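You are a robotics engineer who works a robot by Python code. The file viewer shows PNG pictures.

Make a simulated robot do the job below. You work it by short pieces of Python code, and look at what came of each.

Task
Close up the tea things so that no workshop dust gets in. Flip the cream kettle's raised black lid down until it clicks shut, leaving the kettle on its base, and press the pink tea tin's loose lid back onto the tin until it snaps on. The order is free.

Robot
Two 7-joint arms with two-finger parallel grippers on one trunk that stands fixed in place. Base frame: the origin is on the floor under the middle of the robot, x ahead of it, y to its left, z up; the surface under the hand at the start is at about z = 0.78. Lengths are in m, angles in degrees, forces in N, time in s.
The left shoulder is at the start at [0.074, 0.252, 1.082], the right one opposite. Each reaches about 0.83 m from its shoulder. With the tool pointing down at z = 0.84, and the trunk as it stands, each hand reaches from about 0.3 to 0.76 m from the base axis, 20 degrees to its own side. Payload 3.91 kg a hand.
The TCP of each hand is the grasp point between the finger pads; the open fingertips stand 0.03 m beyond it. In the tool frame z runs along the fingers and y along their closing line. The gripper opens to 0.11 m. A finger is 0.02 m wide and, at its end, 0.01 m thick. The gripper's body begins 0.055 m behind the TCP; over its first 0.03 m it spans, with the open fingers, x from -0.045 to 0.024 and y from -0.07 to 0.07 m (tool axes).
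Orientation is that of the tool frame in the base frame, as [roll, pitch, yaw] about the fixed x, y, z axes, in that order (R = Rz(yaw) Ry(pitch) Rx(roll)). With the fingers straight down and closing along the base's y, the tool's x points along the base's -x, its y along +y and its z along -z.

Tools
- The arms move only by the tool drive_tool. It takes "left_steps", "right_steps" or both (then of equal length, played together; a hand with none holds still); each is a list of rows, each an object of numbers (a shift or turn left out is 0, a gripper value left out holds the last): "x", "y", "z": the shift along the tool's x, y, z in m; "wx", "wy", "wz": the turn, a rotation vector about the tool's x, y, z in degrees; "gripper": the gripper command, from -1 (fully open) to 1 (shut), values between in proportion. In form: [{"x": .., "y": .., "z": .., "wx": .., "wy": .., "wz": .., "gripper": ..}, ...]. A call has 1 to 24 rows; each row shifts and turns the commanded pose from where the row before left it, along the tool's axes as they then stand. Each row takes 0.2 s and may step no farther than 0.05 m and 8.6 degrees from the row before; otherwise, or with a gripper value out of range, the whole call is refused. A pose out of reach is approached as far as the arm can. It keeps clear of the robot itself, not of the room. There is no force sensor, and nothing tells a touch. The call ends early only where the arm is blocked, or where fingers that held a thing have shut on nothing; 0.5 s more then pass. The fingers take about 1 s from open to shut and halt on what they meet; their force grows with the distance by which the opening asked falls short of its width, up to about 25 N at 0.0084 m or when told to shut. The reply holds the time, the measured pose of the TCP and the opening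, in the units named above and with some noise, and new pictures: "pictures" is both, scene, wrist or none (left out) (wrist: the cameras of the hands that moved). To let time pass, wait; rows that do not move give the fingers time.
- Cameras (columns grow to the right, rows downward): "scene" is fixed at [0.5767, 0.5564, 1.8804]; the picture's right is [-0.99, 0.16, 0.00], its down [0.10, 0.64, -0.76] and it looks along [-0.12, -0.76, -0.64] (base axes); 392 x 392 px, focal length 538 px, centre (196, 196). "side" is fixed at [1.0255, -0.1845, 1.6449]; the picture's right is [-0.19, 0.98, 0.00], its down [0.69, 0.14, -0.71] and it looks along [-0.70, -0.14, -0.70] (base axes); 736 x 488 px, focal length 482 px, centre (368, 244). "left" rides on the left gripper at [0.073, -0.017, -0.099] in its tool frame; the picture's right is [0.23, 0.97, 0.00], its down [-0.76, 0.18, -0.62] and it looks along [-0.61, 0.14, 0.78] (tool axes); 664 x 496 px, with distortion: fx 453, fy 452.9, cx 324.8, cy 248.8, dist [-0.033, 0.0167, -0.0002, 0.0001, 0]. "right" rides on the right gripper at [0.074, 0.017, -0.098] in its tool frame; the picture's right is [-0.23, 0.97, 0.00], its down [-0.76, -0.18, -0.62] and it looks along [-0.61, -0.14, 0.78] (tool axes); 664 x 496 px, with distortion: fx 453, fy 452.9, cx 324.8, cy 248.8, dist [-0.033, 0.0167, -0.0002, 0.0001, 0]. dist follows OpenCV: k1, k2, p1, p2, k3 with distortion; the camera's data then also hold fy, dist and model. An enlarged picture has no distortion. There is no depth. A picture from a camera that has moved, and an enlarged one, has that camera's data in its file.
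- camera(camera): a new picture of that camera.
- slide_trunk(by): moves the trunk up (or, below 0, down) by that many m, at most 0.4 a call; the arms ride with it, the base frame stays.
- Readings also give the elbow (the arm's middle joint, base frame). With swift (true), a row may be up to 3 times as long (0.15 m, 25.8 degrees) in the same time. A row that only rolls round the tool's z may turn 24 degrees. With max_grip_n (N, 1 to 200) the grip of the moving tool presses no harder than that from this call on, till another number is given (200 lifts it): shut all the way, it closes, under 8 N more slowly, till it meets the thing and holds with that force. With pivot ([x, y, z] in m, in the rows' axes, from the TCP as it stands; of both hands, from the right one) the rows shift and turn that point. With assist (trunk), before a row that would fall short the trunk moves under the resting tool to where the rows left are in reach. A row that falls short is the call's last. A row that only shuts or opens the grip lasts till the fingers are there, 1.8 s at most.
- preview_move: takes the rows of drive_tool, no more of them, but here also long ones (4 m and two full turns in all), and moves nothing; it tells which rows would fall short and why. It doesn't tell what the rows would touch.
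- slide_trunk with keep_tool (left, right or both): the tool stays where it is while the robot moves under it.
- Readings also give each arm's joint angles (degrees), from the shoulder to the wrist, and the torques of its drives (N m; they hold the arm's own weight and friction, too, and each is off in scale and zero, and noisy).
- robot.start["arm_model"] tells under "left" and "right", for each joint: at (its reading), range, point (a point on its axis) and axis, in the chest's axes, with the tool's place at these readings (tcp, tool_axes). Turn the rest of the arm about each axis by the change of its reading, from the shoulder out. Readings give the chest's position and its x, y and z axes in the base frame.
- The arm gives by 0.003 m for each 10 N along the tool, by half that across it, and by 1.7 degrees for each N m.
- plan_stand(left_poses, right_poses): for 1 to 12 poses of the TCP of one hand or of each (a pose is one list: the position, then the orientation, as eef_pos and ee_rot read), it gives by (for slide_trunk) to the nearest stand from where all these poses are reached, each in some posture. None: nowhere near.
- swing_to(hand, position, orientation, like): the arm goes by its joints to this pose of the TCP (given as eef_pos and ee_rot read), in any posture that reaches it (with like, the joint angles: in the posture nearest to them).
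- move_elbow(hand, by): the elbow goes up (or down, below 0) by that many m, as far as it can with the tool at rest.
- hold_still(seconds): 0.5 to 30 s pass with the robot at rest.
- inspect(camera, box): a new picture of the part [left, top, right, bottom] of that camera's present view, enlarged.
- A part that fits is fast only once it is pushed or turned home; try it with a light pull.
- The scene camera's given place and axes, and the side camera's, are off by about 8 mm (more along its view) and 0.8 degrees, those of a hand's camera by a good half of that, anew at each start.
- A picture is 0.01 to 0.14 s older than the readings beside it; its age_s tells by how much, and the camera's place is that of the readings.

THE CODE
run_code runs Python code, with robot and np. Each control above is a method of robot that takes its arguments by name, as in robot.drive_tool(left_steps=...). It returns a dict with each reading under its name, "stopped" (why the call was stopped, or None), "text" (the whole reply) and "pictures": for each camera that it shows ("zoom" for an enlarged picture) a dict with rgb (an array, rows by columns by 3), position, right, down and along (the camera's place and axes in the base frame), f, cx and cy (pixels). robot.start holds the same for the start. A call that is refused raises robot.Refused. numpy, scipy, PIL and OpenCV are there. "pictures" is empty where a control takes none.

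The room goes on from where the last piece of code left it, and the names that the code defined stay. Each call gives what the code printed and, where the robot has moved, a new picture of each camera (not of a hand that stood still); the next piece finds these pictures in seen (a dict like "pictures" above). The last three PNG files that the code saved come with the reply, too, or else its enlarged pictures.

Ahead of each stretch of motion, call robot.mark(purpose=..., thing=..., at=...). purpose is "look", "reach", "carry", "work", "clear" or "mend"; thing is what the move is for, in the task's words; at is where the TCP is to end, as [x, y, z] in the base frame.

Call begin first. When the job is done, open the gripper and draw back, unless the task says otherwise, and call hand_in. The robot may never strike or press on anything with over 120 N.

Request:
begin()

```text
The code runs in /workdir/runs/start0.
clock: 0.0
left_eef_pos: [0.4312, -0.023, 1.2031]
left_ee_rot: [-180.0, 0.0, 179.9]
left_gripper_width: 0.1101
left_joint angles: [149.8, 3.3, -71.6, 73.9, 114.7, -115.2, 81.0]
left_joint torques: [13.62, 2.69, 5.18, -2.34, 0.08, 0.04, -0.01]
left_elbow: [0.3629, 0.2436, 1.2529]
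right_eef_pos: [0.2359, -0.3617, 1.3102]
right_ee_rot: [180.0, 0.0, 180.0]
right_gripper_width: 0.11
right_joint angles: [56.9, 145.2, 14.3, 99.1, -25.5, 115.2, -161.2]
right_joint torques: [0.8, 6.73, 2.76, -5.13, -0.04, -0.04, -0.01]
right_elbow: [-0.0225, -0.4348, 1.3412]
trunk travel left (down, up): [-0.346, 0.168]
chest position: [0.0565, -0.0003, 1.0929]
chest axes: [[0.8572, -0.0002, -0.515], [0.0002, 1.0, 0.0], [0.515, -0.0001, 0.8572]]
at 0 s; pictures: scene, right, left, side
```

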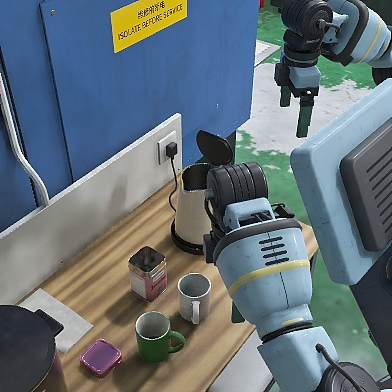

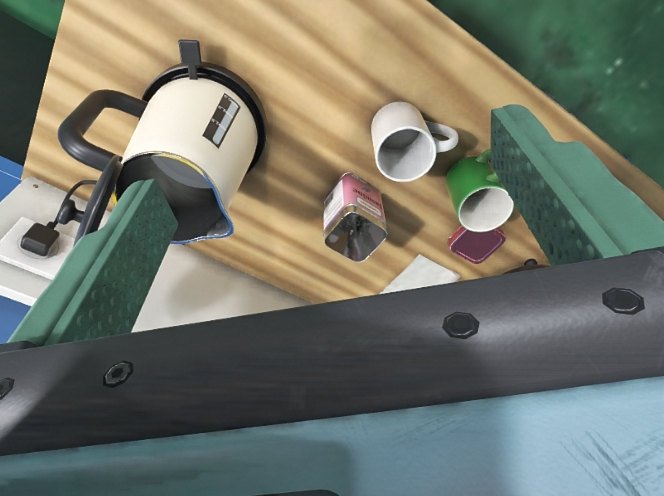

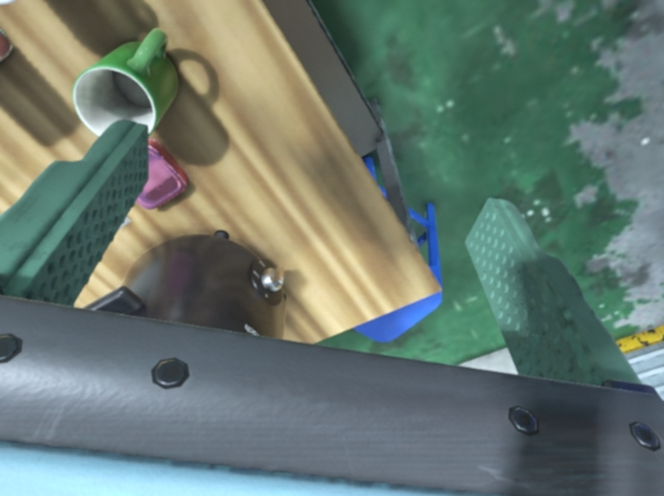

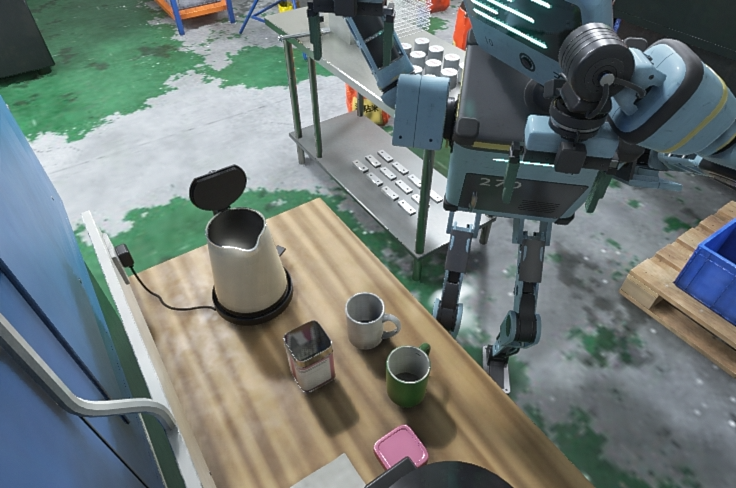

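```python
import json
print(robot.start.keys())
for k,v in robot.start['pictures'].items():
    print(k,{a:(b if a!='rgb' else b.shape) for a,b in v.items()})
print(json.dumps(robot.start['arm_model'],default=str))
from PIL import Image
Z={}
def insp(name,cam,box):
    r=robot.inspect(camera=cam,box=box)
    p=r['pictures']['zoom']; Z[name]=p
    Image.fromarray(p['rgb']).save(name+'.png')
    print(name,{a:(b if a!='rgb' else b.shape) for a,b in p.items()})
    return p
insp('s_kettle','side',[170,150,330,340])
insp('s_tin','side',[265,305,355,405])
insp('s_lid','side',[360,410,440,488])
```

```text
dict_keys(['stopped', 'text', 'clock', 'left_eef_pos', 'left_ee_rot', 'left_gripper_width', 'left_joint angles', 'left_joint torques', 'left_elbow', 'right_eef_pos', 'right_ee_rot', 'right_gripper_width', 'right_joint angles', 'right_joint torques', 'right_elbow', 'trunk travel left (down, up)', 'chest position', 'chest axes', 'pictures', 'arm_model'])
scene {'position': array([0.5767, 0.5564, 1.8804]), 'right': array([-0.9875,  0.1575,  0.    ]), 'down': array([ 0.1015,  0.6365, -0.7646]), 'along': array([-0.1205, -0.755 , -0.6445]), 'f': 538.5, 'cx': 196.0, 'cy': 196.0, 'age_s': 0.028, 'rgb': (392, 392, 3)}
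right {'position': array([ 0.1621, -0.3456,  1.4091]), 'right': array([ 2.263e-01,  9.741e-01, -6.000e-04]), 'down': array([ 0.7613, -0.1764,  0.6239]), 'along': array([ 0.6076, -0.1417, -0.7816]), 'f': 453.0, 'cx': 324.8, 'cy': 248.8, 'fy': 452.9, 'dist': array([-0.033 ,  0.0167, -0.0002,  0.0001,  0.    ]), 'model': 'radial', 'age_s': 0.022, 'rgb': (496, 664, 3)}
left {'position': array([ 0.3588, -0.0409,  1.3021]), 'right': array([-0.2264,  0.974 ,  0.0012]), 'down': array([0.7617, 0.1764, 0.6234]), 'along': array([ 0.607 ,  0.142 , -0.7819]), 'f': 453.0, 'cx': 324.8, 'cy': 248.8, 'fy': 452.9, 'dist': array([-0.033 ,  0.0167, -0.0002,  0.0001,  0.    ]), 'model': 'radial', 'age_s': 0.025, 'rgb': (496, 664, 3)}
side {'position': array([ 1.0255, -0.1845,  1.6449]), 'right': array([-0.1924,  0.9813,  0.    ]), 'down': array([ 0.6915,  0.1356, -0.7096]), 'along': array([-0.6963, -0.1365, -0.7046]), 'f': 481.8, 'cx': 368.0, 'cy': 244.0, 'age_s': 0.039, 'rgb': (488, 736, 3)}
{"left": {"at": [149.84, 3.25, -71.56, 73.91, 114.69, -115.17, 81.01], "range": [[-66.0, 170.0], [-23.0, 147.0], [-147.0, 147.0], [2.0, 144.0], [-164.0, 164.0], [-115.0, 115.0], [-172.0, 172.0]], "point": [[0.02, 0.182, 0.0], [0.02, 0.252, 0.0], [0.0701, 0.2577, 0.0862], [0.1796, 0.2425, 0.2934], [0.1865, 0.1641, 0.3595], [0.166, -0.0227, 0.4508], [0.1944, -0.0227, 0.4036]], "axis": [[0.0, -1.0, 0.0], [-0.8646, 0.0, 0.5025], [-0.5017, -0.0567, -0.8632], [0.8292, -0.3159, -0.4611], [0.0978, 0.8943, -0.4367], [-0.8464, -0.1561, -0.5091], [-0.5154, -0.0007, 0.857]], "slides": [false, false, false, false, false, false, false], "tcp": [0.2639, -0.0226, 0.2879], "tool_axes": [[-0.857, 0.0002, -0.5154], [-0.0002, 1.0, 0.0007], [0.5154, 0.0007, -0.857]]}, "right": {"at": [56.9, 145.19, 14.32, 99.14, -25.52, 115.16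, -161.23], "range": [[-66.0, 170.0], [-23.0, 147.0], [-147.0, 147.0], [2.0, 144.0], [-164.0, 164.0], [-115.0, 115.0], [-172.0, 172.0]], "point": [[0.02, -0.182, 0.0], [0.02, -0.252, 0.0], [-0.0487, -0.309, 0.0448], [-0.1966, -0.4359, 0.1759], [-0.1644, -0.4232, 0.2727], [-0.0568, -0.3624, 0.4411], [-0.0284, -0.3624, 0.394]], "axis": [[0.0, -1.0, 0.0], [-0.5461, 0.0, -0.8377], [-0.6878, -0.5708, 0.4484], [-0.5984, 0.7956, 0.0949], [0.515, 0.2912, 0.8062], [-0.2755, 0.9469, -0.166], [0.5157, -0.0001, -0.8568]], "slides": [false, false, false, false, false, false, false], "tcp": [0.0412, -0.3624, 0.2783], "tool_axes": [[-0.8568, 0.0001, -0.5157], [0.0002, 1.0, 0.0], [0.5157, -0.0001, -0.8568]]}}
s_kettle {'position': array([ 1.0255, -0.1845,  1.6449]), 'right': array([-0.1924,  0.9813,  0.    ]), 'down': array([ 0.6915,  0.1356, -0.7096]), 'along': array([-0.6963, -0.1365, -0.7046]), 'f': 1237.5, 'cx': 671.1, 'cy': 241.4, 'age_s': 0.039, 'rgb': (488, 736, 3)}
s_tin {'position': array([ 1.0255, -0.1845,  1.6449]), 'right': array([-0.1924,  0.9813,  0.    ]), 'down': array([ 0.6915,  0.1356, -0.7096]), 'along': array([-0.6963, -0.1365, -0.7046]), 'f': 2351.2, 'cx': 651.0, 'cy': -297.7, 'age_s': 0.039, 'rgb': (488, 736, 3)}
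s_lid {'position': array([ 1.0255, -0.1845,  1.6449]), 'right': array([-0.1924,  0.9813,  0.    ]), 'down': array([ 0.6915,  0.1356, -0.7096]), 'along': array([-0.6963, -0.1365, -0.7046]), 'f': 3014.3, 'cx': 167.8, 'cy': -1038.6, 'age_s': 0.039, 'rgb': (488, 736, 3)}
at 0 s; pictures: s_kettle.png, s_tin.png, s_lid.png
```

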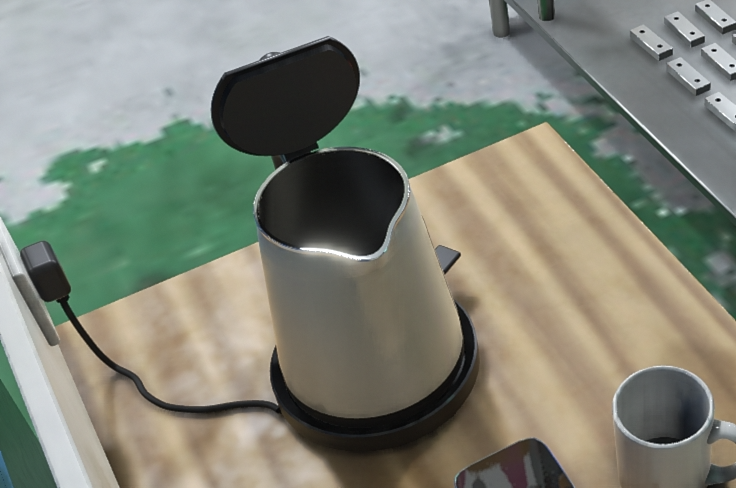

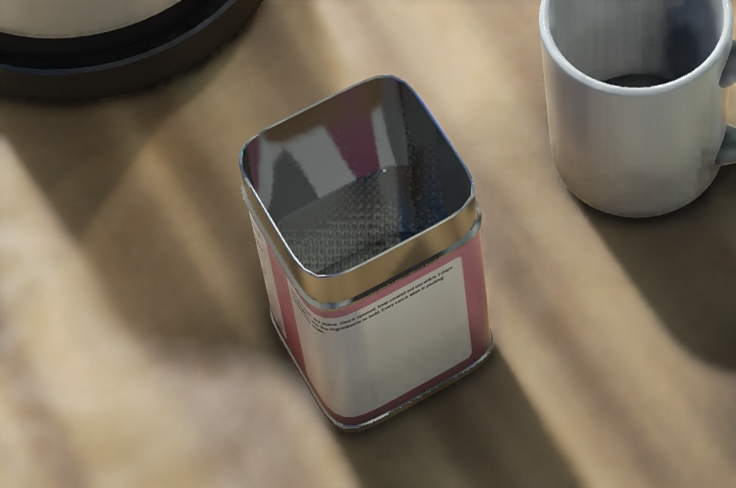

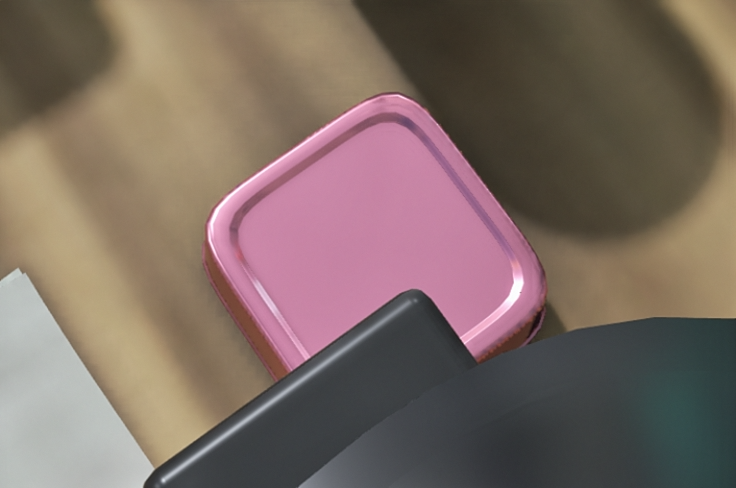

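```python
insp('c_kettle','scene',[155,120,285,260])
insp('c_tin','scene',[115,240,185,310])
insp('c_lid','scene',[67,325,134,392])
```

```text
c_kettle {'position': array([0.5767, 0.5564, 1.8804]), 'right': array([-0.9875,  0.1575,  0.    ]), 'down': array([ 0.1015,  0.6365, -0.7646]), 'along': array([-0.1205, -0.755 , -0.6445]), 'f': 1507.8, 'cx': 128.8, 'cy': 212.8, 'age_s': 0.028, 'rgb': (392, 392, 3)}
c_tin {'position': array([0.5767, 0.5564, 1.8804]), 'right': array([-0.9875,  0.1575,  0.    ]), 'down': array([ 0.1015,  0.6365, -0.7646]), 'along': array([-0.1205, -0.755 , -0.6445]), 'f': 3015.6, 'cx': 453.6, 'cy': -246.4, 'age_s': 0.028, 'rgb': (392, 392, 3)}
c_lid {'position': array([0.5767, 0.5564, 1.8804]), 'right': array([-0.9875,  0.1575,  0.    ]), 'down': array([ 0.1015,  0.6365, -0.7646]), 'along': array([-0.1205, -0.755 , -0.6445]), 'f': 3150.7, 'cx': 754.7, 'cy': -754.7, 'age_s': 0.028, 'rgb': (392, 392, 3)}
at 0 s; pictures: c_kettle.png, c_tin.png, c_lid.png
```

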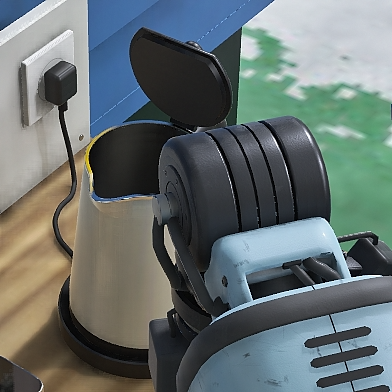

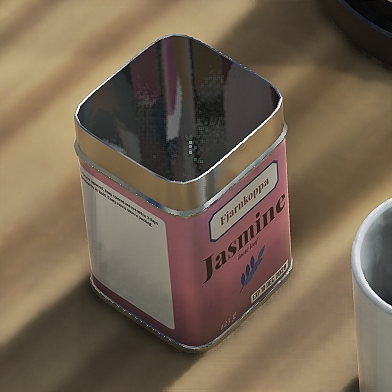

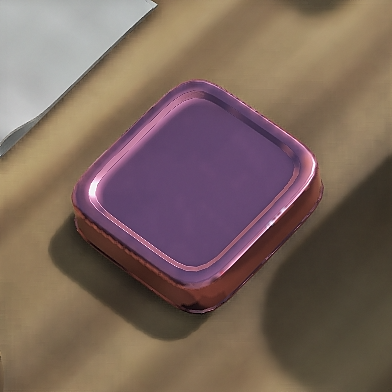

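```python
insp('r_kettle','right',[40,30,290,270])
insp('r_tin','right',[305,165,405,270])
insp('r_lid','right',[430,200,530,285])
```

```text
r_kettle {'position': array([ 0.1621, -0.3456,  1.4091]), 'right': array([ 2.263e-01,  9.741e-01, -6.000e-04]), 'down': array([ 0.7613, -0.1764,  0.6239]), 'along': array([ 0.6076, -0.1417, -0.7816]), 'f': 926.9, 'cx': 663.1, 'cy': 454.0, 'age_s': 0.022, 'rgb': (498, 664, 3)}
r_tin {'position': array([ 0.1621, -0.3456,  1.4091]), 'right': array([ 2.263e-01,  9.741e-01, -6.000e-04]), 'down': array([ 0.7613, -0.1764,  0.6239]), 'along': array([ 0.6076, -0.1417, -0.7816]), 'f': 2144.0, 'cx': 188.6, 'cy': 397.5, 'age_s': 0.022, 'rgb': (498, 664, 3)}
r_lid {'position': array([ 0.1621, -0.3456,  1.4091]), 'right': array([ 2.263e-01,  9.741e-01, -6.000e-04]), 'down': array([ 0.7613, -0.1764,  0.6239]), 'along': array([ 0.6076, -0.1417, -0.7816]), 'f': 2638.3, 'cx': -576.2, 'cy': 285.7, 'age_s': 0.022, 'rgb': (498, 664, 3)}
at 0 s; pictures: r_kettle.png, r_tin.png, r_lid.png
```

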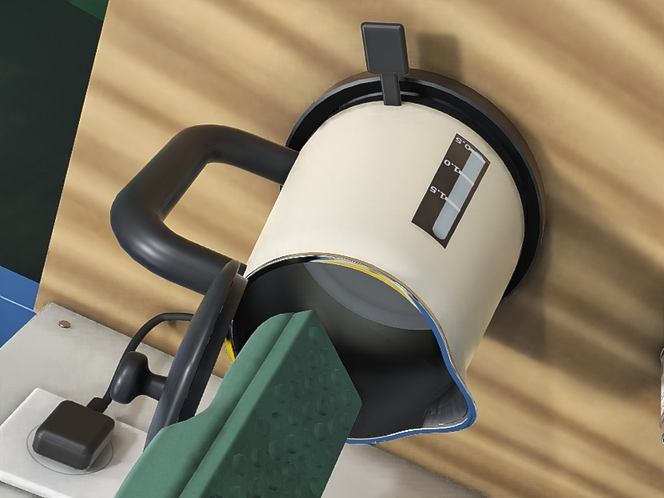

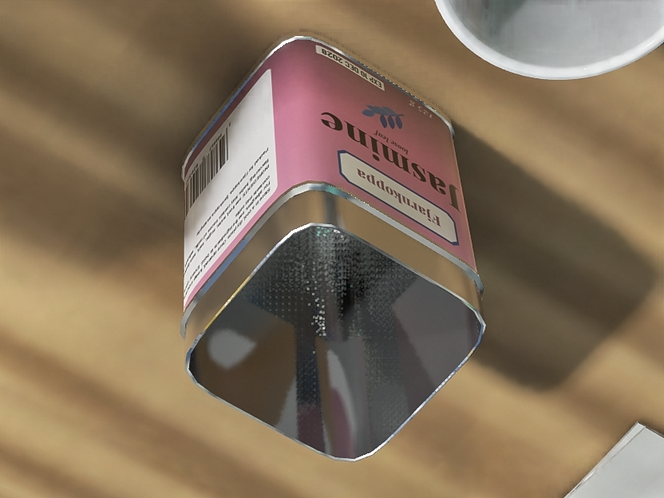

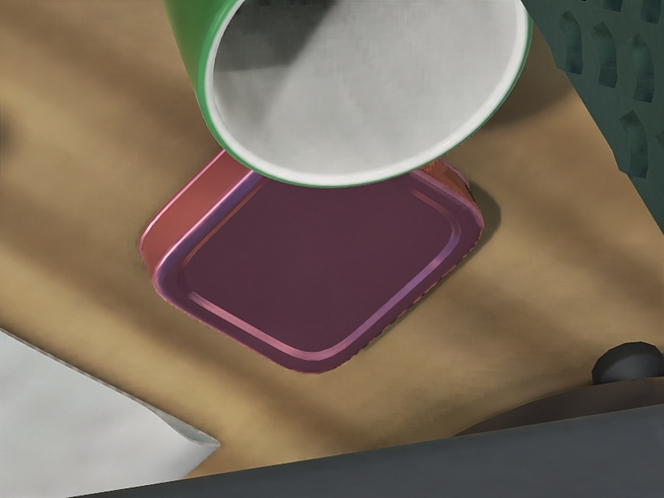

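```python
insp('l_lid','left',[110,125,210,220])
insp('l_pot','left',[50,150,330,350])
insp('c_pot','scene',[0,230,200,392])
```

```text
l_lid {'position': array([ 0.3588, -0.0409,  1.3021]), 'right': array([-0.2264,  0.974 ,  0.0012]), 'down': array([0.7617, 0.1764, 0.6234]), 'along': array([ 0.607 ,  0.142 , -0.7819]), 'f': 2350.3, 'cx': 1192.4, 'cy': 647.6, 'age_s': 0.025, 'rgb': (498, 664, 3)}
l_pot {'position': array([ 0.3588, -0.0409,  1.3021]), 'right': array([-0.2264,  0.974 ,  0.0012]), 'down': array([0.7617, 0.1764, 0.6234]), 'along': array([ 0.607 ,  0.142 , -0.7819]), 'f': 1062.0, 'cx': 651.6, 'cy': 245.9, 'age_s': 0.025, 'rgb': (498, 664, 3)}
c_pot {'position': array([0.5767, 0.5564, 1.8804]), 'right': array([-0.9875,  0.1575,  0.    ]), 'down': array([ 0.1015,  0.6365, -0.7646]), 'along': array([-0.1205, -0.755 , -0.6445]), 'f': 1055.5, 'cx': 384.2, 'cy': 7.8, 'age_s': 0.028, 'rgb': (392, 392, 3)}
at 0 s; pictures: l_lid.png, l_pot.png, c_pot.png
```

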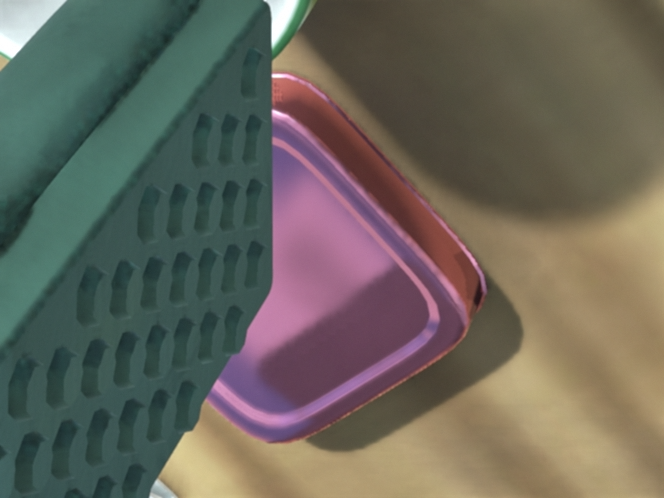

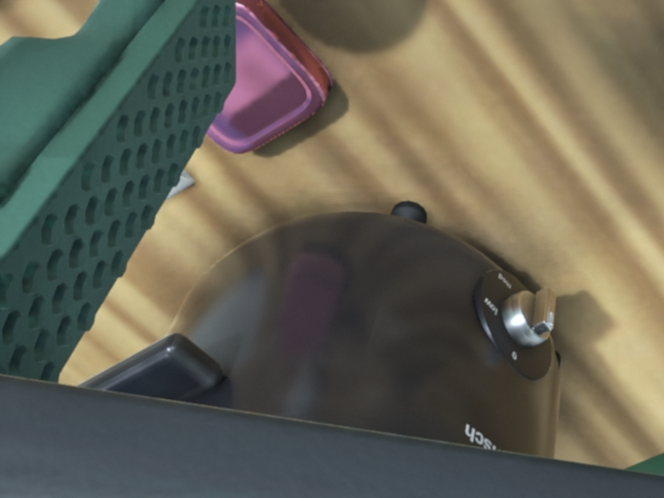

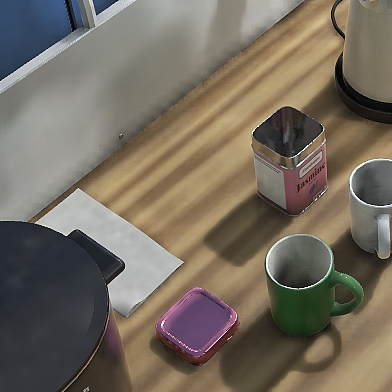

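```python
import cv2
from scipy.spatial.transform import Rotation as Rot
from scipy.optimize import least_squares
np.set_printoptions(precision=4,suppress=True,linewidth=150)
for k,v in robot.start['pictures'].items(): Z[k+'0']=v
def camR(p):
    R=np.array([p['right'],p['down'],p['along']]).T
    u,s,vt=np.linalg.svd(R); return u@vt
def ray(p,uv):
    u,v=uv
    if 'dist' in p and p['dist'] is not None:
        K=np.array([[p['f'],0,p['cx']],[0,p.get('fy',p['f']),p['cy']],[0,0,1]])
        x,y=cv2.undistortPoints(np.array([[[u,v]]],float),K,np.array(p['dist']))[0,0]
    else: x,y=(u-p['cx'])/p['f'],(v-p['cy'])/p['f']
    d=camR(p)@np.array([x,y,1.]); return np.array(p['position']),d/np.linalg.norm(d)
def tri(obs):
    A=np.zeros((3,3));b=np.zeros(3);rs=[]
    for n,uv in obs:
        o,d=ray(Z[n],uv);M=np.eye(3)-np.outer(d,d);A+=M;b+=M@o;rs.append((o,M))
    X=np.linalg.solve(A,b); return X,np.array([np.linalg.norm(M@(X-o)) for o,M in rs])
def onz(n,uv,z):
    o,d=ray(Z[n],uv); return o+d*(z-o[2])/d[2]
print('tin top',tri([('s_tin',(357,175)),('c_tin',(178,108)),('r_tin',(337,342))]))
print('lid top',tri([('s_lid',(375,248)),('c_lid',(195,182)),('r_lid',(318,250))]))
print('paper corner',tri([('s_lid',(20,269)),('c_lid',(157,4)),('r_lid',(220,445)),('l_pot',(194,181))]))
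print('spout',tri([('s_kettle',(378,257)),('c_kettle',(94,199)),('r_kettle',(470,425))]))
print('green mug',tri([('side0',(408,363)),('scene0',(152,325)),('right0',(486,209)),('left0',(115,104))]))
print('white mug',tri([('side0',(365,307)),('scene0',(194,285)),('right0',(406,154))]))
print('knob',tri([('s_kettle',(270,60)),('c_kettle',(193,47)),('r_kettle',(130,377))]))
print('table corner',onz('side0',(320,198),0.78),onz('left0',(442,292),0.78))
print('pot handle',tri([('s_lid',(413,293)),('c_pot',(123,265)),('l_pot',(177,337))]))
```

```text
tin top (array([ 0.5523, -0.3891,  0.8884]), array([0.0032, 0.0053, 0.0035]))
lid top (array([ 0.6816, -0.1926,  0.7939]), array([0.0058, 0.0076, 0.0064]))
paper corner (array([ 0.7135, -0.2411,  0.84  ]), array([0.0435, 0.0221, 0.0038, 0.041 ]))
spout (array([ 0.4392, -0.5195,  0.9902]), array([0.0023, 0.0054, 0.004 ]))
green mug (array([ 0.5577, -0.2007,  0.8747]), array([0.0059, 0.0075, 0.0033, 0.0037]))
white mug (array([ 0.4453, -0.3022,  0.873 ]), array([0.005 , 0.0066, 0.004 ]))
knob (array([ 0.3283, -0.6286,  1.0721]), array([0.0066, 0.0039, 0.0045]))
table corner [ 0.0163 -0.5202  0.78  ] [0.808  0.2567 0.78  ]
pot handle (array([ 0.7452, -0.1789,  0.9341]), array([0.0047, 0.0062, 0.0032]))
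at 0 s; pictures: none, as the robot has not moved
```

```python
def proj(p,X,corr=None):
    X=np.atleast_2d(X); R=camR(p); o=np.array(p['position'],float)
    if corr is not None:
        o=o+R@corr[:3]; R=R@Rot.from_rotvec(corr[3:]).as_matrix()
    c=(X-o)@R; x=c[:,0]/c[:,2]; y=c[:,1]/c[:,2]
    if 'dist' in p and p['dist'] is not None:
        k1,k2,p1,p2,k3=p['dist']; r2=x*x+y*y; f=1+k1*r2+k2*r2**2+k3*r2**3
        x,y=x*f+2*p1*x*y+p2*(r2+2*x*x), y*f+p1*(r2+2*y*y)+2*p2*x*y
    return np.c_[p['f']*x+p['cx'],p.get('fy',p['f'])*y+p['cy']]
def ortho(n,c,half,z,N=400,corr=None):
    # picture: up = +x, left = +y
    a=np.linspace(half,-half,N); Y,X=np.meshgrid(c[1]+a,c[0]+a)
    uv=proj(Z[n],np.c_[X.ravel(),Y.ravel(),np.full(N*N,z)],corr).astype(np.float32).reshape(N,N,2)
    return cv2.remap(Z[n]['rgb'],uv[...,0],uv[...,1],cv2.INTER_LINEAR)
a=np.hstack([ortho(n,(0.5523,-0.389),0.06,0.888) for n in('s_tin','c_tin','r_tin')])
b=np.hstack([ortho(n,(0.6816,-0.1926),0.06,0.794) for n in('s_lid','c_lid','r_lid')])
Image.fromarray(np.vstack([a,b])).save('o.png')
insp('s_mid','side',[260,270,540,488])
insp('r_mid','right',[310,85,560,305])
```

```text
s_mid {'position': array([ 1.0255, -0.1845,  1.6449]), 'right': array([-0.1924,  0.9813,  0.    ]), 'down': array([ 0.6915,  0.1356, -0.7096]), 'along': array([-0.6963, -0.1365, -0.7046]), 'f': 1078.5, 'cx': 296.4, 'cy': -58.2, 'age_s': 0.039, 'rgb': (488, 736, 3)}
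r_mid {'position': array([ 0.1621, -0.3456,  1.4091]), 'right': array([ 0.2263,  0.9741, -0.0006]), 'down': array([ 0.7613, -0.1764,  0.6239]), 'along': array([ 0.6076, -0.1417, -0.7816]), 'f': 1015.1, 'cx': 82.3, 'cy': 370.8, 'age_s': 0.022, 'rgb': (498, 664, 3)}
at 0 s; pictures: o.png, s_mid.png, r_mid.png
```

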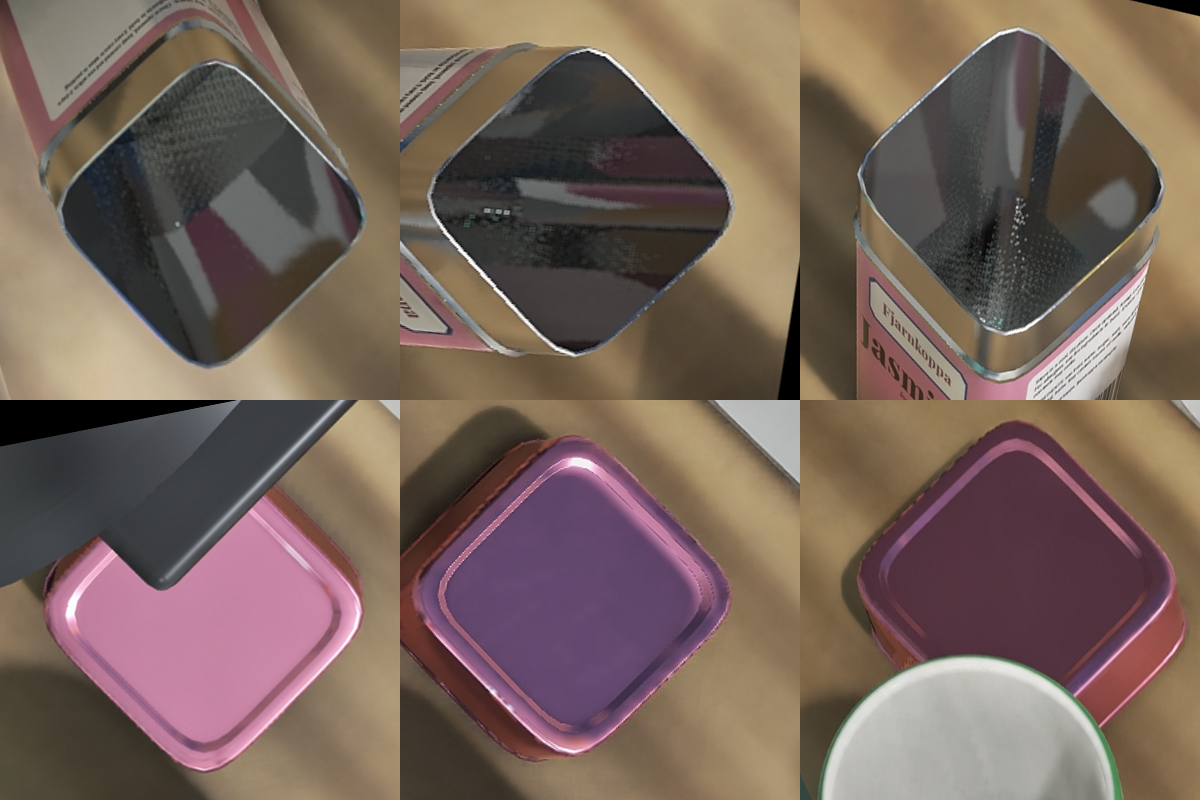

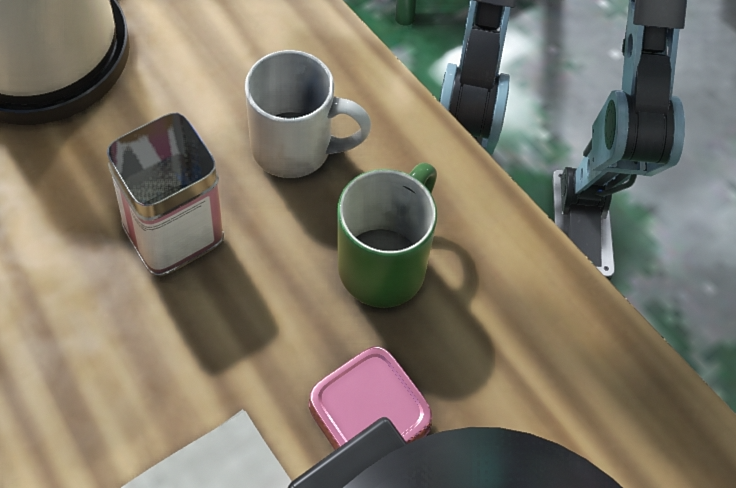

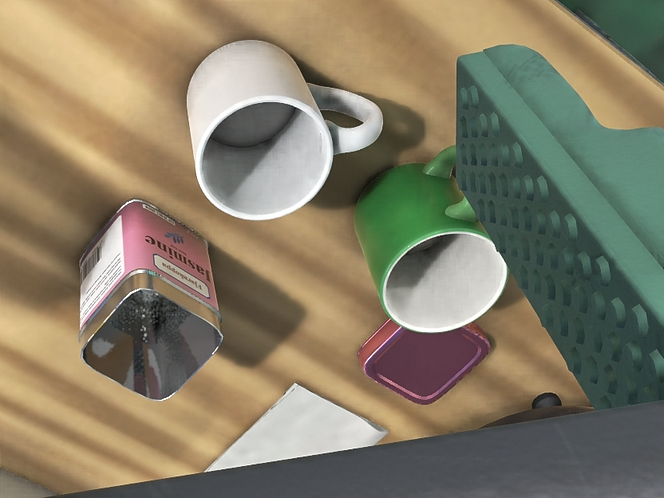

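```python
insp('s_lg','side',[470,20,670,230])
insp('c_rg','scene',[255,0,355,145])
insp('s_rg','side',[290,0,410,80])
```

```text
s_lg {'position': array([ 1.0255, -0.1845,  1.6449]), 'right': array([-0.1924,  0.9813,  0.    ]), 'down': array([ 0.6915,  0.1356, -0.7096]), 'along': array([-0.6963, -0.1365, -0.7046]), 'f': 1119.6, 'cx': -101.4, 'cy': 520.5, 'age_s': 0.039, 'rgb': (488, 736, 3)}
c_rg {'position': array([0.5767, 0.5564, 1.8804]), 'right': array([-0.9875,  0.1575,  0.    ]), 'down': array([ 0.1015,  0.6365, -0.7646]), 'along': array([-0.1205, -0.755 , -0.6445]), 'f': 1455.8, 'cx': -98.7, 'cy': 529.9, 'age_s': 0.028, 'rgb': (392, 392, 3)}
s_rg {'position': array([ 1.0255, -0.1845,  1.6449]), 'right': array([-0.1924,  0.9813,  0.    ]), 'down': array([ 0.6915,  0.1356, -0.7096]), 'along': array([-0.6963, -0.1365, -0.7046]), 'f': 2938.9, 'cx': 477.8, 'cy': 1488.4, 'age_s': 0.039, 'rgb': (488, 736, 3)}
at 0 s; pictures: s_lg.png, c_rg.png, s_rg.png
```

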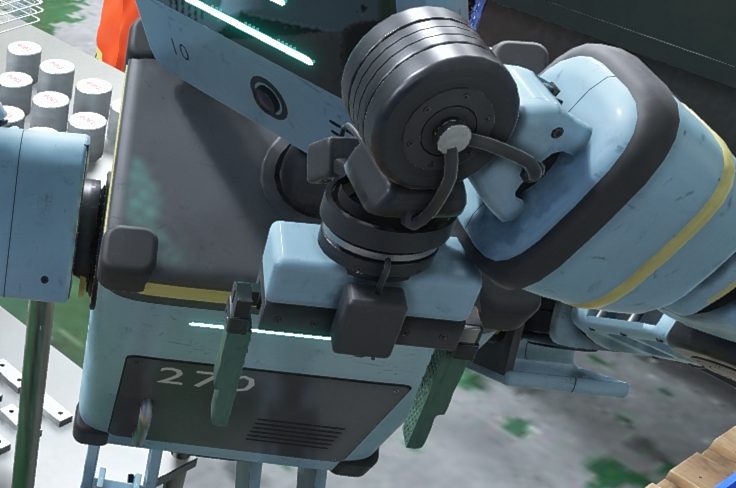

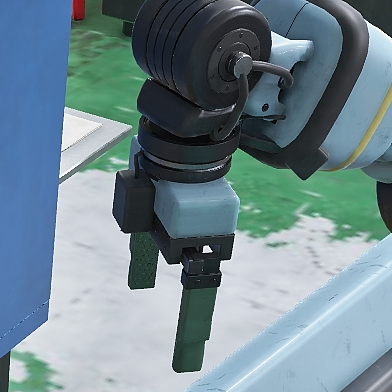

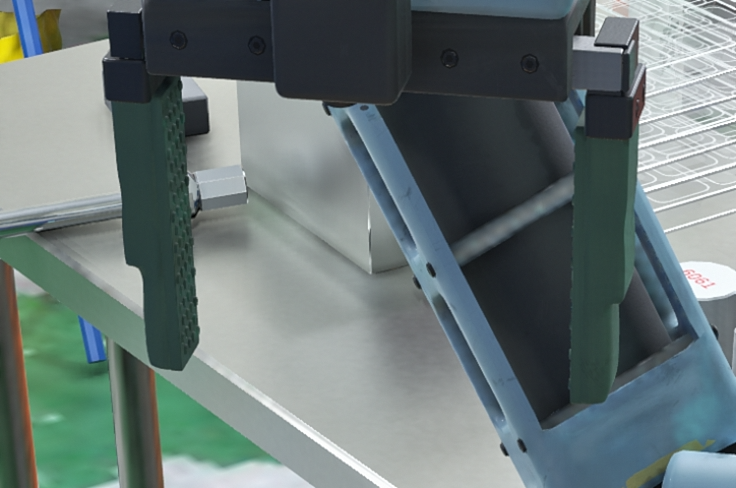

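```python
def camof(n):
    if n.startswith(('s_','side')): return 'side'
    if n.startswith(('c_','scene')): return 'scene'
    if n.startswith(('r_','right')): return 'right'
    return 'left'
def rays(p,uv,corr=None):
    uv=np.atleast_2d(np.array(uv,float))
    if 'dist' in p and p['dist'] is not None:
        K=np.array([[p['f'],0,p['cx']],[0,p.get('fy',p['f']),p['cy']],[0,0,1]])
        xy=cv2.undistortPoints(uv[:,None,:],K,np.array(p['dist']))[:,0]
    else: xy=(uv-[p['cx'],p['cy']])/p['f']
    R=camR(p); o=np.array(p['position'],float)
    if corr is not None:
        o=o+R@corr[:3]; R=R@Rot.from_rotvec(corr[3:]).as_matrix()
    d=np.c_[xy,np.ones(len(xy))]@R.T
    return o,d/np.linalg.norm(d,axis=1)[:,None]
def onzc(n,uv,z,corr=None):
    o,d=rays(Z[n],uv,corr); return o+d*((z-o[2])/d[:,2])[:,None]
def sd_rsq(P,c,yaw,w,r):
    ca,sa=np.cos(yaw),np.sin(yaw); q=(P[:,:2]-c[:2])@np.array([[ca,-sa],[sa,ca]])
    q=np.abs(q)-(w/2-r); return np.linalg.norm(np.maximum(q,0),axis=1)+np.minimum(q.max(1),0)-r
tinrim={'s_tin':[(240,157),(247,141),(310,107),(374,77),(390,75),(405,83),(440,130),(472,180),(475,195),(465,207),(400,243),(335,275),(318,276),(303,266),(270,218),(243,172)],
'c_tin':[(76,115),(82,101),(118,68),(155,40),(172,35),(192,37),(232,61),(272,86),(279,99),(277,112),(242,144),(205,175),(186,182),(165,181),(122,154),(82,128)],
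'r_tin':[(187,362),(193,345),(240,286),(290,233),(310,223),(332,225),(405,264),(474,305),(486,322),(482,342),(432,396),(378,449),(356,460),(332,458),(262,421),(196,381)]}
tinbot={'s_tin':[(300,372),(333,423),(348,431),(365,428),(425,396),(484,362),(494,346)],'c_tin':[(93,287),(135,320),(176,347),(195,352),(212,346),(252,311),(288,277)],'r_tin':[(190,150),(235,97),(283,42),(302,35),(322,38),(385,75),(445,110)]}
# inner flat panel of the lid
lidin={'s_lid':[(238,236),(246,213),(305,168),(368,125),(390,120),(409,130),(460,192),(508,256),(514,277),(505,299),(470,325),(244,258),(280,315)],
'c_lid':[(97,190),(101,176),(140,138),(180,101),(196,96),(212,101),(250,128),(289,156),(294,170),(289,183),(250,222),(209,260),(192,266),(175,261),(138,232),(101,204)],
'r_lid':[(183,272),(191,290),(245,320),(297,347),(319,353),(341,346),(396,296),(445,250),(453,232),(444,213),(192,255),(230,218)],
'l_lid':[(290,160),(360,228),(421,290),(430,312),(420,335),(360,371),(297,406),(272,411),(246,403)]}
pts={'paperA':[('s_lid',(20,269)),('c_lid',(157,4)),('r_mid',(295,383))],
'paperB':[('r_lid',(220,445)),('c_pot',(127,317)),('l_pot',(194,181))],
'spout':[('s_kettle',(378,257)),('c_kettle',(94,199)),('r_kettle',(470,425))],
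'gm':[('s_mid',(387,211)),('c_pot',(299,262)),('r_mid',(445,281)),('left0',(115,104))],
'wm':[('s_mid',(290,85)),('scene0',(194.5,285.5)),('r_mid',(264,158))],
'poth':[('s_lid',(413,293)),('c_pot',(123,265)),('l_pot',(177,337))]}
CN=['side','scene','right','left']; sig={'side':(.006,.6),'scene':(.006,.6),'right':(.003,.35),'left':(.003,.35)}
pn=list(pts)
def unpack(x):
    C={c:x[6*i:6*i+6] for i,c in enumerate(CN)}; k=24
    return C,x[k:k+8],x[k+8:k+14],x[k+14:].reshape(-1,3)
def res(x):
    C,T,L,P=unpack(x); r=[]
    for c in CN: r+=list(C[c][:3]/sig[c][0])+list(C[c][3:]/np.radians(sig[c][1]))
    for n,uv in tinrim.items(): r+=list(sd_rsq(onzc(n,uv,T[2],C[camof(n)]),T,T[3],T[4],T[5])/.0006)
    for n,uv in tinbot.items(): r+=list(sd_rsq(onzc(n,uv,T[6],C[camof(n)]),T,T[3],T[7],T[5]+(T[7]-T[4])/2)/.001)
    for n,uv in lidin.items(): r+=list(sd_rsq(onzc(n,uv,L[2],C[camof(n)]),L,L[3],L[4],L[5])/.0006)
    for X,k in zip(P,pn):
        for n,uv in pts[k]:
            o,d=rays(Z[n],uv,C[camof(n)]); r+=list(np.cross(d[0],X-o)/.0015)
    r.append((T[6]-0.781)/.004)
    return np.array(r)
x0=np.r_[np.zeros(24),.552,-.389,.888,.75,.074,.012,.78,.077,.6816,-.1926,.794,.75,.062,.01,np.ravel([tri(pts[k])[0] for k in pn])]
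s=least_squares(res,x0,loss='soft_l1',x_scale=0.01); C,T,L,P=unpack(s.x)
for c in CN: print(c,C[c][:3]*1000,np.degrees(C[c][3:]))
print('tin',T,np.degrees(T[3])); print('lid',L,np.degrees(L[3])); print(dict(zip(pn,P))); print(np.sqrt(np.mean(s.fun**2)),np.abs(s.fun).max())
print(np.sqrt(np.diag(np.linalg.inv(s.jac.T@s.jac)))[24:38])
# pot top
for z in (0.93,0.95,0.97):
    out=[]
    for n,uv in {'s_mid':[(330,478),(400,440),(480,427),(560,446),(620,485)],'c_pot':[(0,221),(40,224),(80,248),(105,285),(107,325),(90,360),(60,388)]}.items():
        Q=onzc(n,uv,z,C[camof(n)]); f=least_squares(lambda a:np.linalg.norm(Q[:,:2]-a[:2],axis=1)-a[2],[.85,-.1,.13]); out.append(f.x)
    print(z,out)
```

```text
side [-0.8076  5.6824 -1.2802] [0.0106 0.1305 0.5939]
scene [-2.3412  1.2007 12.4705] [ 0.3194 -0.1563 -0.1622]
right [ 0.9315  3.0178 -1.6044] [ 0.2693  0.0136 -0.387 ]
left [ 0.7899 -2.3995 -1.3262] [0.2736 0.0218 0.1898]
tin [ 0.5554 -0.3906  0.8912  0.7449  0.0724  0.0137  0.7799  0.0749] 42.681625031655564
lid [ 0.6847 -0.1955  0.7947  0.7806  0.061   0.0107] 44.72458618922832
{'paperA': array([ 0.7004, -0.2942,  0.7789]), 'paperB': array([ 0.7687, -0.2236,  0.7803]), 'spout': array([ 0.4429, -0.5197,  0.9923]), 'gm': array([ 0.559 , -0.2022,  0.8712]), 'wm': array([ 0.4486, -0.3037,  0.8723]), 'poth': array([ 0.7474, -0.1834,  0.9296])}
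0.6356154939121469 3.201337907460245
[0.0036 0.0031 0.0034 0.0092 0.0005 0.0008 0.0037 0.0016 0.0037 0.0031 0.0039 0.0102 0.0005 0.0008]
0.93 [array([ 0.8795, -0.1057,  0.1388]), array([ 0.8928, -0.1351,  0.1293])]
0.95 [array([ 0.8837, -0.1079,  0.1349]), array([ 0.8862, -0.1206,  0.1266])]
0.97 [array([ 0.888 , -0.1101,  0.131 ]), array([ 0.8795, -0.1061,  0.1238])]
at 0 s; pictures: none, as the robot has not moved
```

```python
insp('s_kl','side',[180,158,280,256])
insp('c_kl','scene',[175,123,245,197])
insp('r_kl','right',[45,140,165,250])
```

```text
s_kl {'position': array([ 1.0255, -0.1845,  1.6449]), 'right': array([-0.1924,  0.9813,  0.    ]), 'down': array([ 0.6915,  0.1356, -0.7096]), 'along': array([-0.6963, -0.1365, -0.7046]), 'f': 2399.1, 'cx': 1055.2, 'cy': 428.2, 'age_s': 0.039, 'rgb': (488, 736, 3)}
c_kl {'position': array([0.5767, 0.5564, 1.8804]), 'right': array([-0.9875,  0.1575,  0.    ]), 'down': array([ 0.1015,  0.6365, -0.7646]), 'along': array([-0.1205, -0.755 , -0.6445]), 'f': 2852.6, 'cx': 121.8, 'cy': 386.7, 'age_s': 0.028, 'rgb': (392, 392, 3)}
r_kl {'position': array([ 0.1621, -0.3456,  1.4091]), 'right': array([ 0.2263,  0.9741, -0.0006]), 'down': array([ 0.7613, -0.1764,  0.6239]), 'along': array([ 0.6076, -0.1417, -0.7816]), 'f': 2027.0, 'cx': 1324.1, 'cy': 492.3, 'age_s': 0.022, 'rgb': (498, 664, 3)}
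at 0 s; pictures: s_kl.png, c_kl.png, r_kl.png
```

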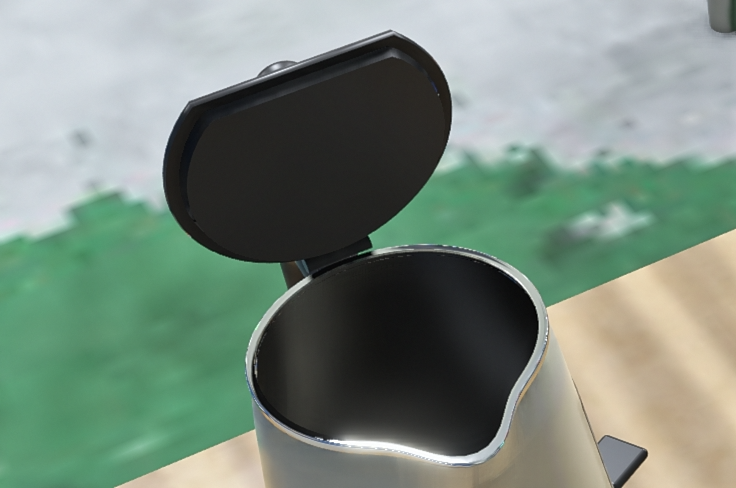

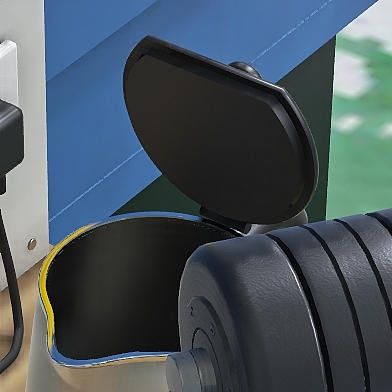

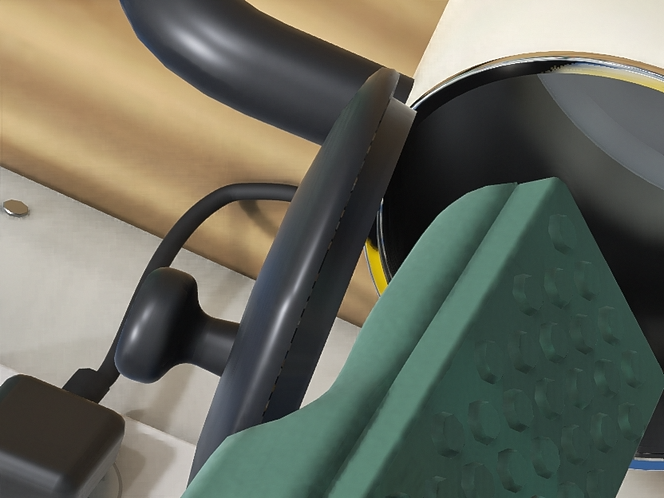

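```python
def tric(obs):
    A=np.zeros((3,3));b=np.zeros(3);rs=[]
    for n,uv in obs:
        o,d=rays(Z[n],uv,C[camof(n)]);d=d[0];M=np.eye(3)-np.outer(d,d);A+=M;b+=M@o;rs.append((o,M))
    X=np.linalg.solve(A,b); return X,np.array([np.linalg.norm(M@(X-o)) for o,M in rs])
krim={'s_kl':[(246,365),(254,330),(285,293),(385,248),(430,244),(480,252),(525,277),(548,318),(252,400),(275,425),(310,443)],
'c_kl':[(39,282),(46,255),(75,232),(120,214),(160,210),(195,214)],
'r_kettle':[(250,272),(285,257),(325,253),(370,263),(410,287),(436,320),(226,345),(228,325)]}
def fitk():
    def r(x): return np.concatenate([np.linalg.norm(onzc(n,uv,x[2],C[camof(n)])[:,:2]-x[:2],axis=1)-x[3] for n,uv in krim.items()])
    f=least_squares(r,[.39,-.57,.99,.06]); print('rim',f.x,np.abs(f.fun).max()); return f.x
K=fitk()
cA=tric([('s_kl',(188,104)),('c_kl',(147,38))]); cB=tric([('s_kl',(392,33)),('c_kl',(280,91))])
print(cA,cB,np.linalg.norm(cA[0]-cB[0]),np.degrees(np.arctan2(*(cA[0]-cB[0])[1::-1])))
hA=tric([('s_kl',(306,263)),('c_kl',(201,209))]); hB=tric([('s_kl',(368,238)),('c_kl',(245,225))]);print(hA,hB)
kn=tric([('s_kl',(282,80)),('c_kl',(241,79)),('r_kl',(160,325))]);print('knob',kn)
sp=P[2]; ku=sp[:2]-K[:2]; print(np.degrees(np.arctan2(ku[1],ku[0])),np.linalg.norm(ku))
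ku=np.r_[ku/np.linalg.norm(ku),0]; kv=np.cross([0,0,1],ku)
KB=np.array([ku,kv,[0,0,1]])
for nm,X in (('cA',cA),('cB',cB),('hA',hA),('hB',hB),('knob',kn)): print(nm,KB@(X[0]-K[:3]))
print('plug',tric([('s_kettle',(38,255)),('c_kettle',(60,70)),('r_kettle',(72,432))]))
print('backsplash top end',tric([('side0',(87,212)),('scene0',(178,114))]))
yaw=44.7
def pose(p,yaw): return list(map(float,p))+[180,0,float(((180+yaw)+180)%360-180)]
print(robot.plan_stand(right_poses=[pose([.685,-.1955,.812],yaw),pose([.685,-.1955,.97],yaw),pose([.555,-.39,.90],42.7),pose([.31,-.65,1.11],yaw),pose([.41,-.55,1.02],yaw)])['text'])
```

```text
rim [ 0.3853 -0.5757  0.9906  0.0602] 0.00313501078211164
(array([ 0.3798, -0.6393,  1.0959]), array([0.0008, 0.0008])) (array([ 0.3242, -0.5806,  1.097 ]), array([0.0004, 0.0004])) 0.08086189937180609 -46.54042224641191
(array([ 0.3526, -0.6279,  0.9958]), array([0.0009, 0.0009])) (array([ 0.3332, -0.6089,  0.9966]), array([0.0004, 0.0004]))
knob (array([ 0.3332, -0.6267,  1.0738]), array([0.0018, 0.001 , 0.0022]))
44.21577261527368 0.0803479704540792
cA [-0.0483 -0.0417  0.1053]
cB [-0.0472  0.0391  0.1064]
hA [-0.0598 -0.0146  0.0052]
hB [-0.0605  0.0126  0.006 ]
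knob [-0.0729 -0.0002  0.0832]
plug (array([ 0.4382, -0.8147,  0.9313]), array([0.0049, 0.0047, 0.0086]))
backsplash top end (array([ 0.4109, -0.8819,  1.0033]), array([0.001, 0.001]))
by: None
at 0 s; pictures: scene, side
```

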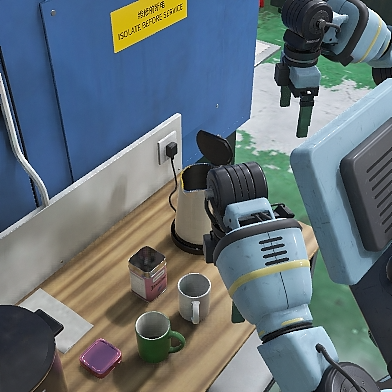

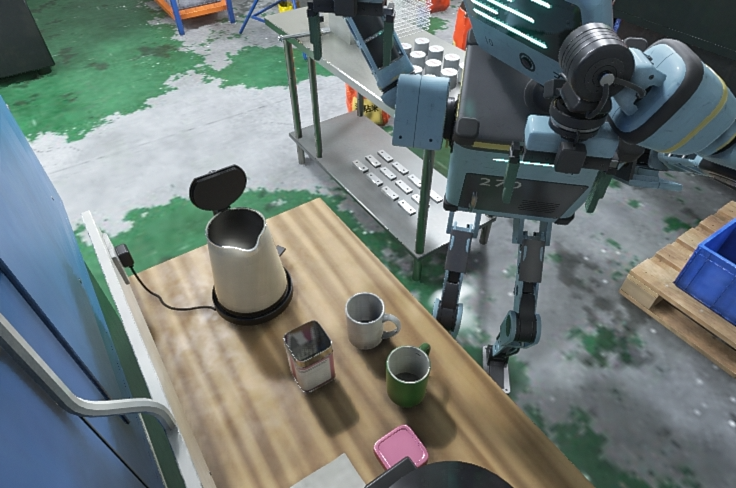

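```python
AM=robot.start['arm_model']
chestP=np.array(robot.start['chest position']); chestR=np.array(robot.start['chest axes']).T
def fk(q,hand='right',full=False):
    m=AM[hand]; R=np.eye(3); t=np.zeros(3); pts_=[]
    for i in range(7):
        a=np.array(m['axis'][i]);a=a/np.linalg.norm(a); p=np.array(m['point'][i])
        pts_.append(chestP+chestR@(R@p+t))
        Ri=Rot.from_rotvec(a*np.radians(q[i]-m['at'][i])).as_matrix()
        t=t+R@(p-Ri@p); R=R@Ri
    P_=chestP+chestR@(R@np.array(m['tcp'])+t); R_=chestR@R@np.array(m['tool_axes']).T
    return (P_,R_,np.array(pts_)) if full else (P_,R_)
print(fk(AM['right']['at'],full=True))
tests={'lid':[.685,-.1955,.812],'lidup':[.685,-.1955,.97],'tin':[.555,-.39,.90],'k0':[.31,-.65,1.11],'k1':[.41,-.55,1.02]}
for k,p in tests.items():
    print(k,[ (y,robot.plan_stand(right_poses=[pose(p,y)])['text']) for y in (44.7,-45.3,134.7,-135.3)])
```

```text
(array([ 0.2351, -0.3627,  1.3102]), array([[-1.    ,  0.0004,  0.0008],
       [ 0.0003,  1.    , -0.0001],
       [-0.0008, -0.0001, -1.    ]]), array([[ 0.0736, -0.1823,  1.0826],
       [ 0.0736, -0.2523,  1.0826],
       [ 0.0378, -0.3093,  1.1564],
       [-0.0215, -0.4362,  1.3449],
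       [ 0.0559, -0.4235,  1.4113],
       [ 0.2349, -0.3627,  1.5003],
       [ 0.235 , -0.3627,  1.4453]]))
lid [(44.7, 'by: -0.2'), (-45.3, 'by: -0.2'), (134.7, 'by: -0.2'), (-135.3, 'by: -0.2')]
lidup [(44.7, 'by: None'), (-45.3, 'by: None'), (134.7, 'by: None'), (-135.3, 'by: None')]
tin [(44.7, 'by: 0.0'), (-45.3, 'by: 0.0'), (134.7, 'by: 0.0'), (-135.3, 'by: 0.0')]
k0 [(44.7, 'by: 0.0'), (-45.3, 'by: 0.0'), (134.7, 'by: 0.0'), (-135.3, 'by: 0.0')]
k1 [(44.7, 'by: 0.0'), (-45.3, 'by: 0.0'), (134.7, 'by: 0.0'), (-135.3, 'by: 0.0')]
at 0 s; pictures: scene, side
```

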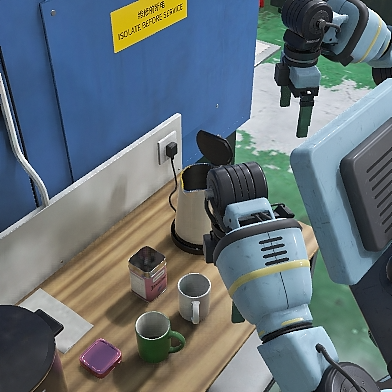

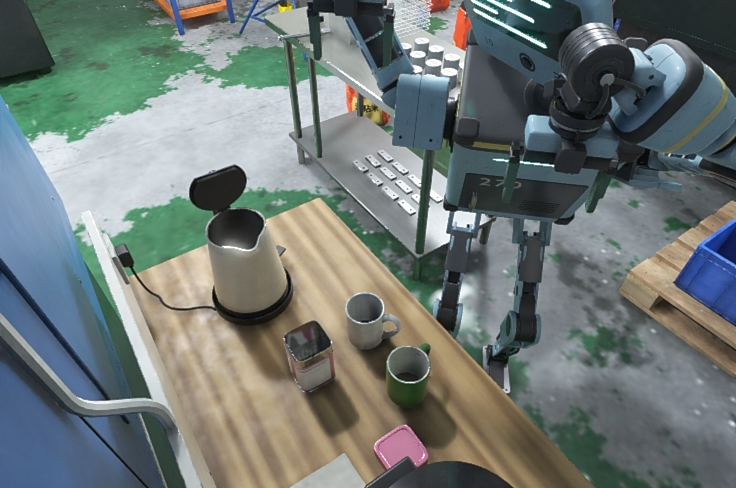

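```python
def Rtool(yaw,tilt=0):
    # tilt>0: fingers point toward -x of the tool (away from the camera side)
    return Rot.from_euler('xyz',[180,0,180+yaw],degrees=True).as_matrix()@Rot.from_euler('y',-tilt,degrees=True).as_matrix()
print(Rtool(44.7,15))
cmd={'p':np.array(robot.start['right_eef_pos']),'R':Rot.from_euler('xyz',robot.start['right_ee_rot'],degrees=True).as_matrix()}
def rows_from(poses,p=None,R=None):
    p=cmd['p'] if p is None else p; R=cmd['R'] if R is None else R; rows=[]
    for w in poses:
        d=R.T@(np.array(w[0])-p); rv=np.degrees(Rot.from_matrix(R.T@w[1]).as_rotvec())
        row=dict(x=float(d[0]),y=float(d[1]),z=float(d[2]),wx=float(rv[0]),wy=float(rv[1]),wz=float(rv[2]))
        if len(w)>2 and w[2] is not None: row['gripper']=float(w[2])
        rows.append(row); p=np.array(w[0]);R=w[1]
    return rows
for q4 in (2,10,20,30,40):
    q=np.array(AM['right']['at']);q[3]=q4; _,_,pp=fk(q,full=True); print(q4,np.linalg.norm(pp[5]-pp[1]))
for tilt in (0,8,15):
    R=Rtool(44.7,tilt)
    print(tilt,robot.preview_move(right_steps=rows_from([([.62,-.24,1.0],R),([.67,-.21,.90],R),([.68,-.2,.812],R),([.66,-.22,.94],R),([.55,-.395,.94],R),([.55,-.395,.90],R),([.5,-.42,1.0],R),([.28,-.5,1.15],R),([.30,-.66,1.12],R),([.41,-.55,1.02],R)]))['text'])
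```

```text
[[-0.6866 -0.7034  0.184 ]
 [-0.6794  0.7108  0.1821]
 [-0.2588  0.     -0.9659]]
2 0.6409861844564699
10 0.642833034523086
20 0.6407449032412063
30 0.6337881718261515
40 0.6220160079752955
0 right hand would fall short: row 1, 2, 3, 4, 5, 6, 7, 8, 9, 10 (row 1: joint 6, 7 at its end (1 is at the shoulder); short by 0.069 m and 6.0 degrees; another posture of the arm reaches the last pose; with assist the robot looks for a place from which the rows are in reach)
8 right hand would fall short: row 1, 2, 3, 4, 5, 6, 7, 8, 9, 10 (row 1: joint 7 at its end (1 is at the shoulder); short by 0.065 m and 6.0 degrees; another posture of the arm reaches the last pose; with assist the robot looks for a place from which the rows are in reach)
15 right hand would fall short: row 1, 2, 3, 4, 5, 6, 7, 8, 9, 10 (row 1: joint 7 at its end (1 is at the shoulder); short by 0.063 m and 6.0 degrees; another posture of the arm reaches the last pose; with assist the robot looks for a place from which the rows are in reach)
at 0 s; pictures: scene, side
```

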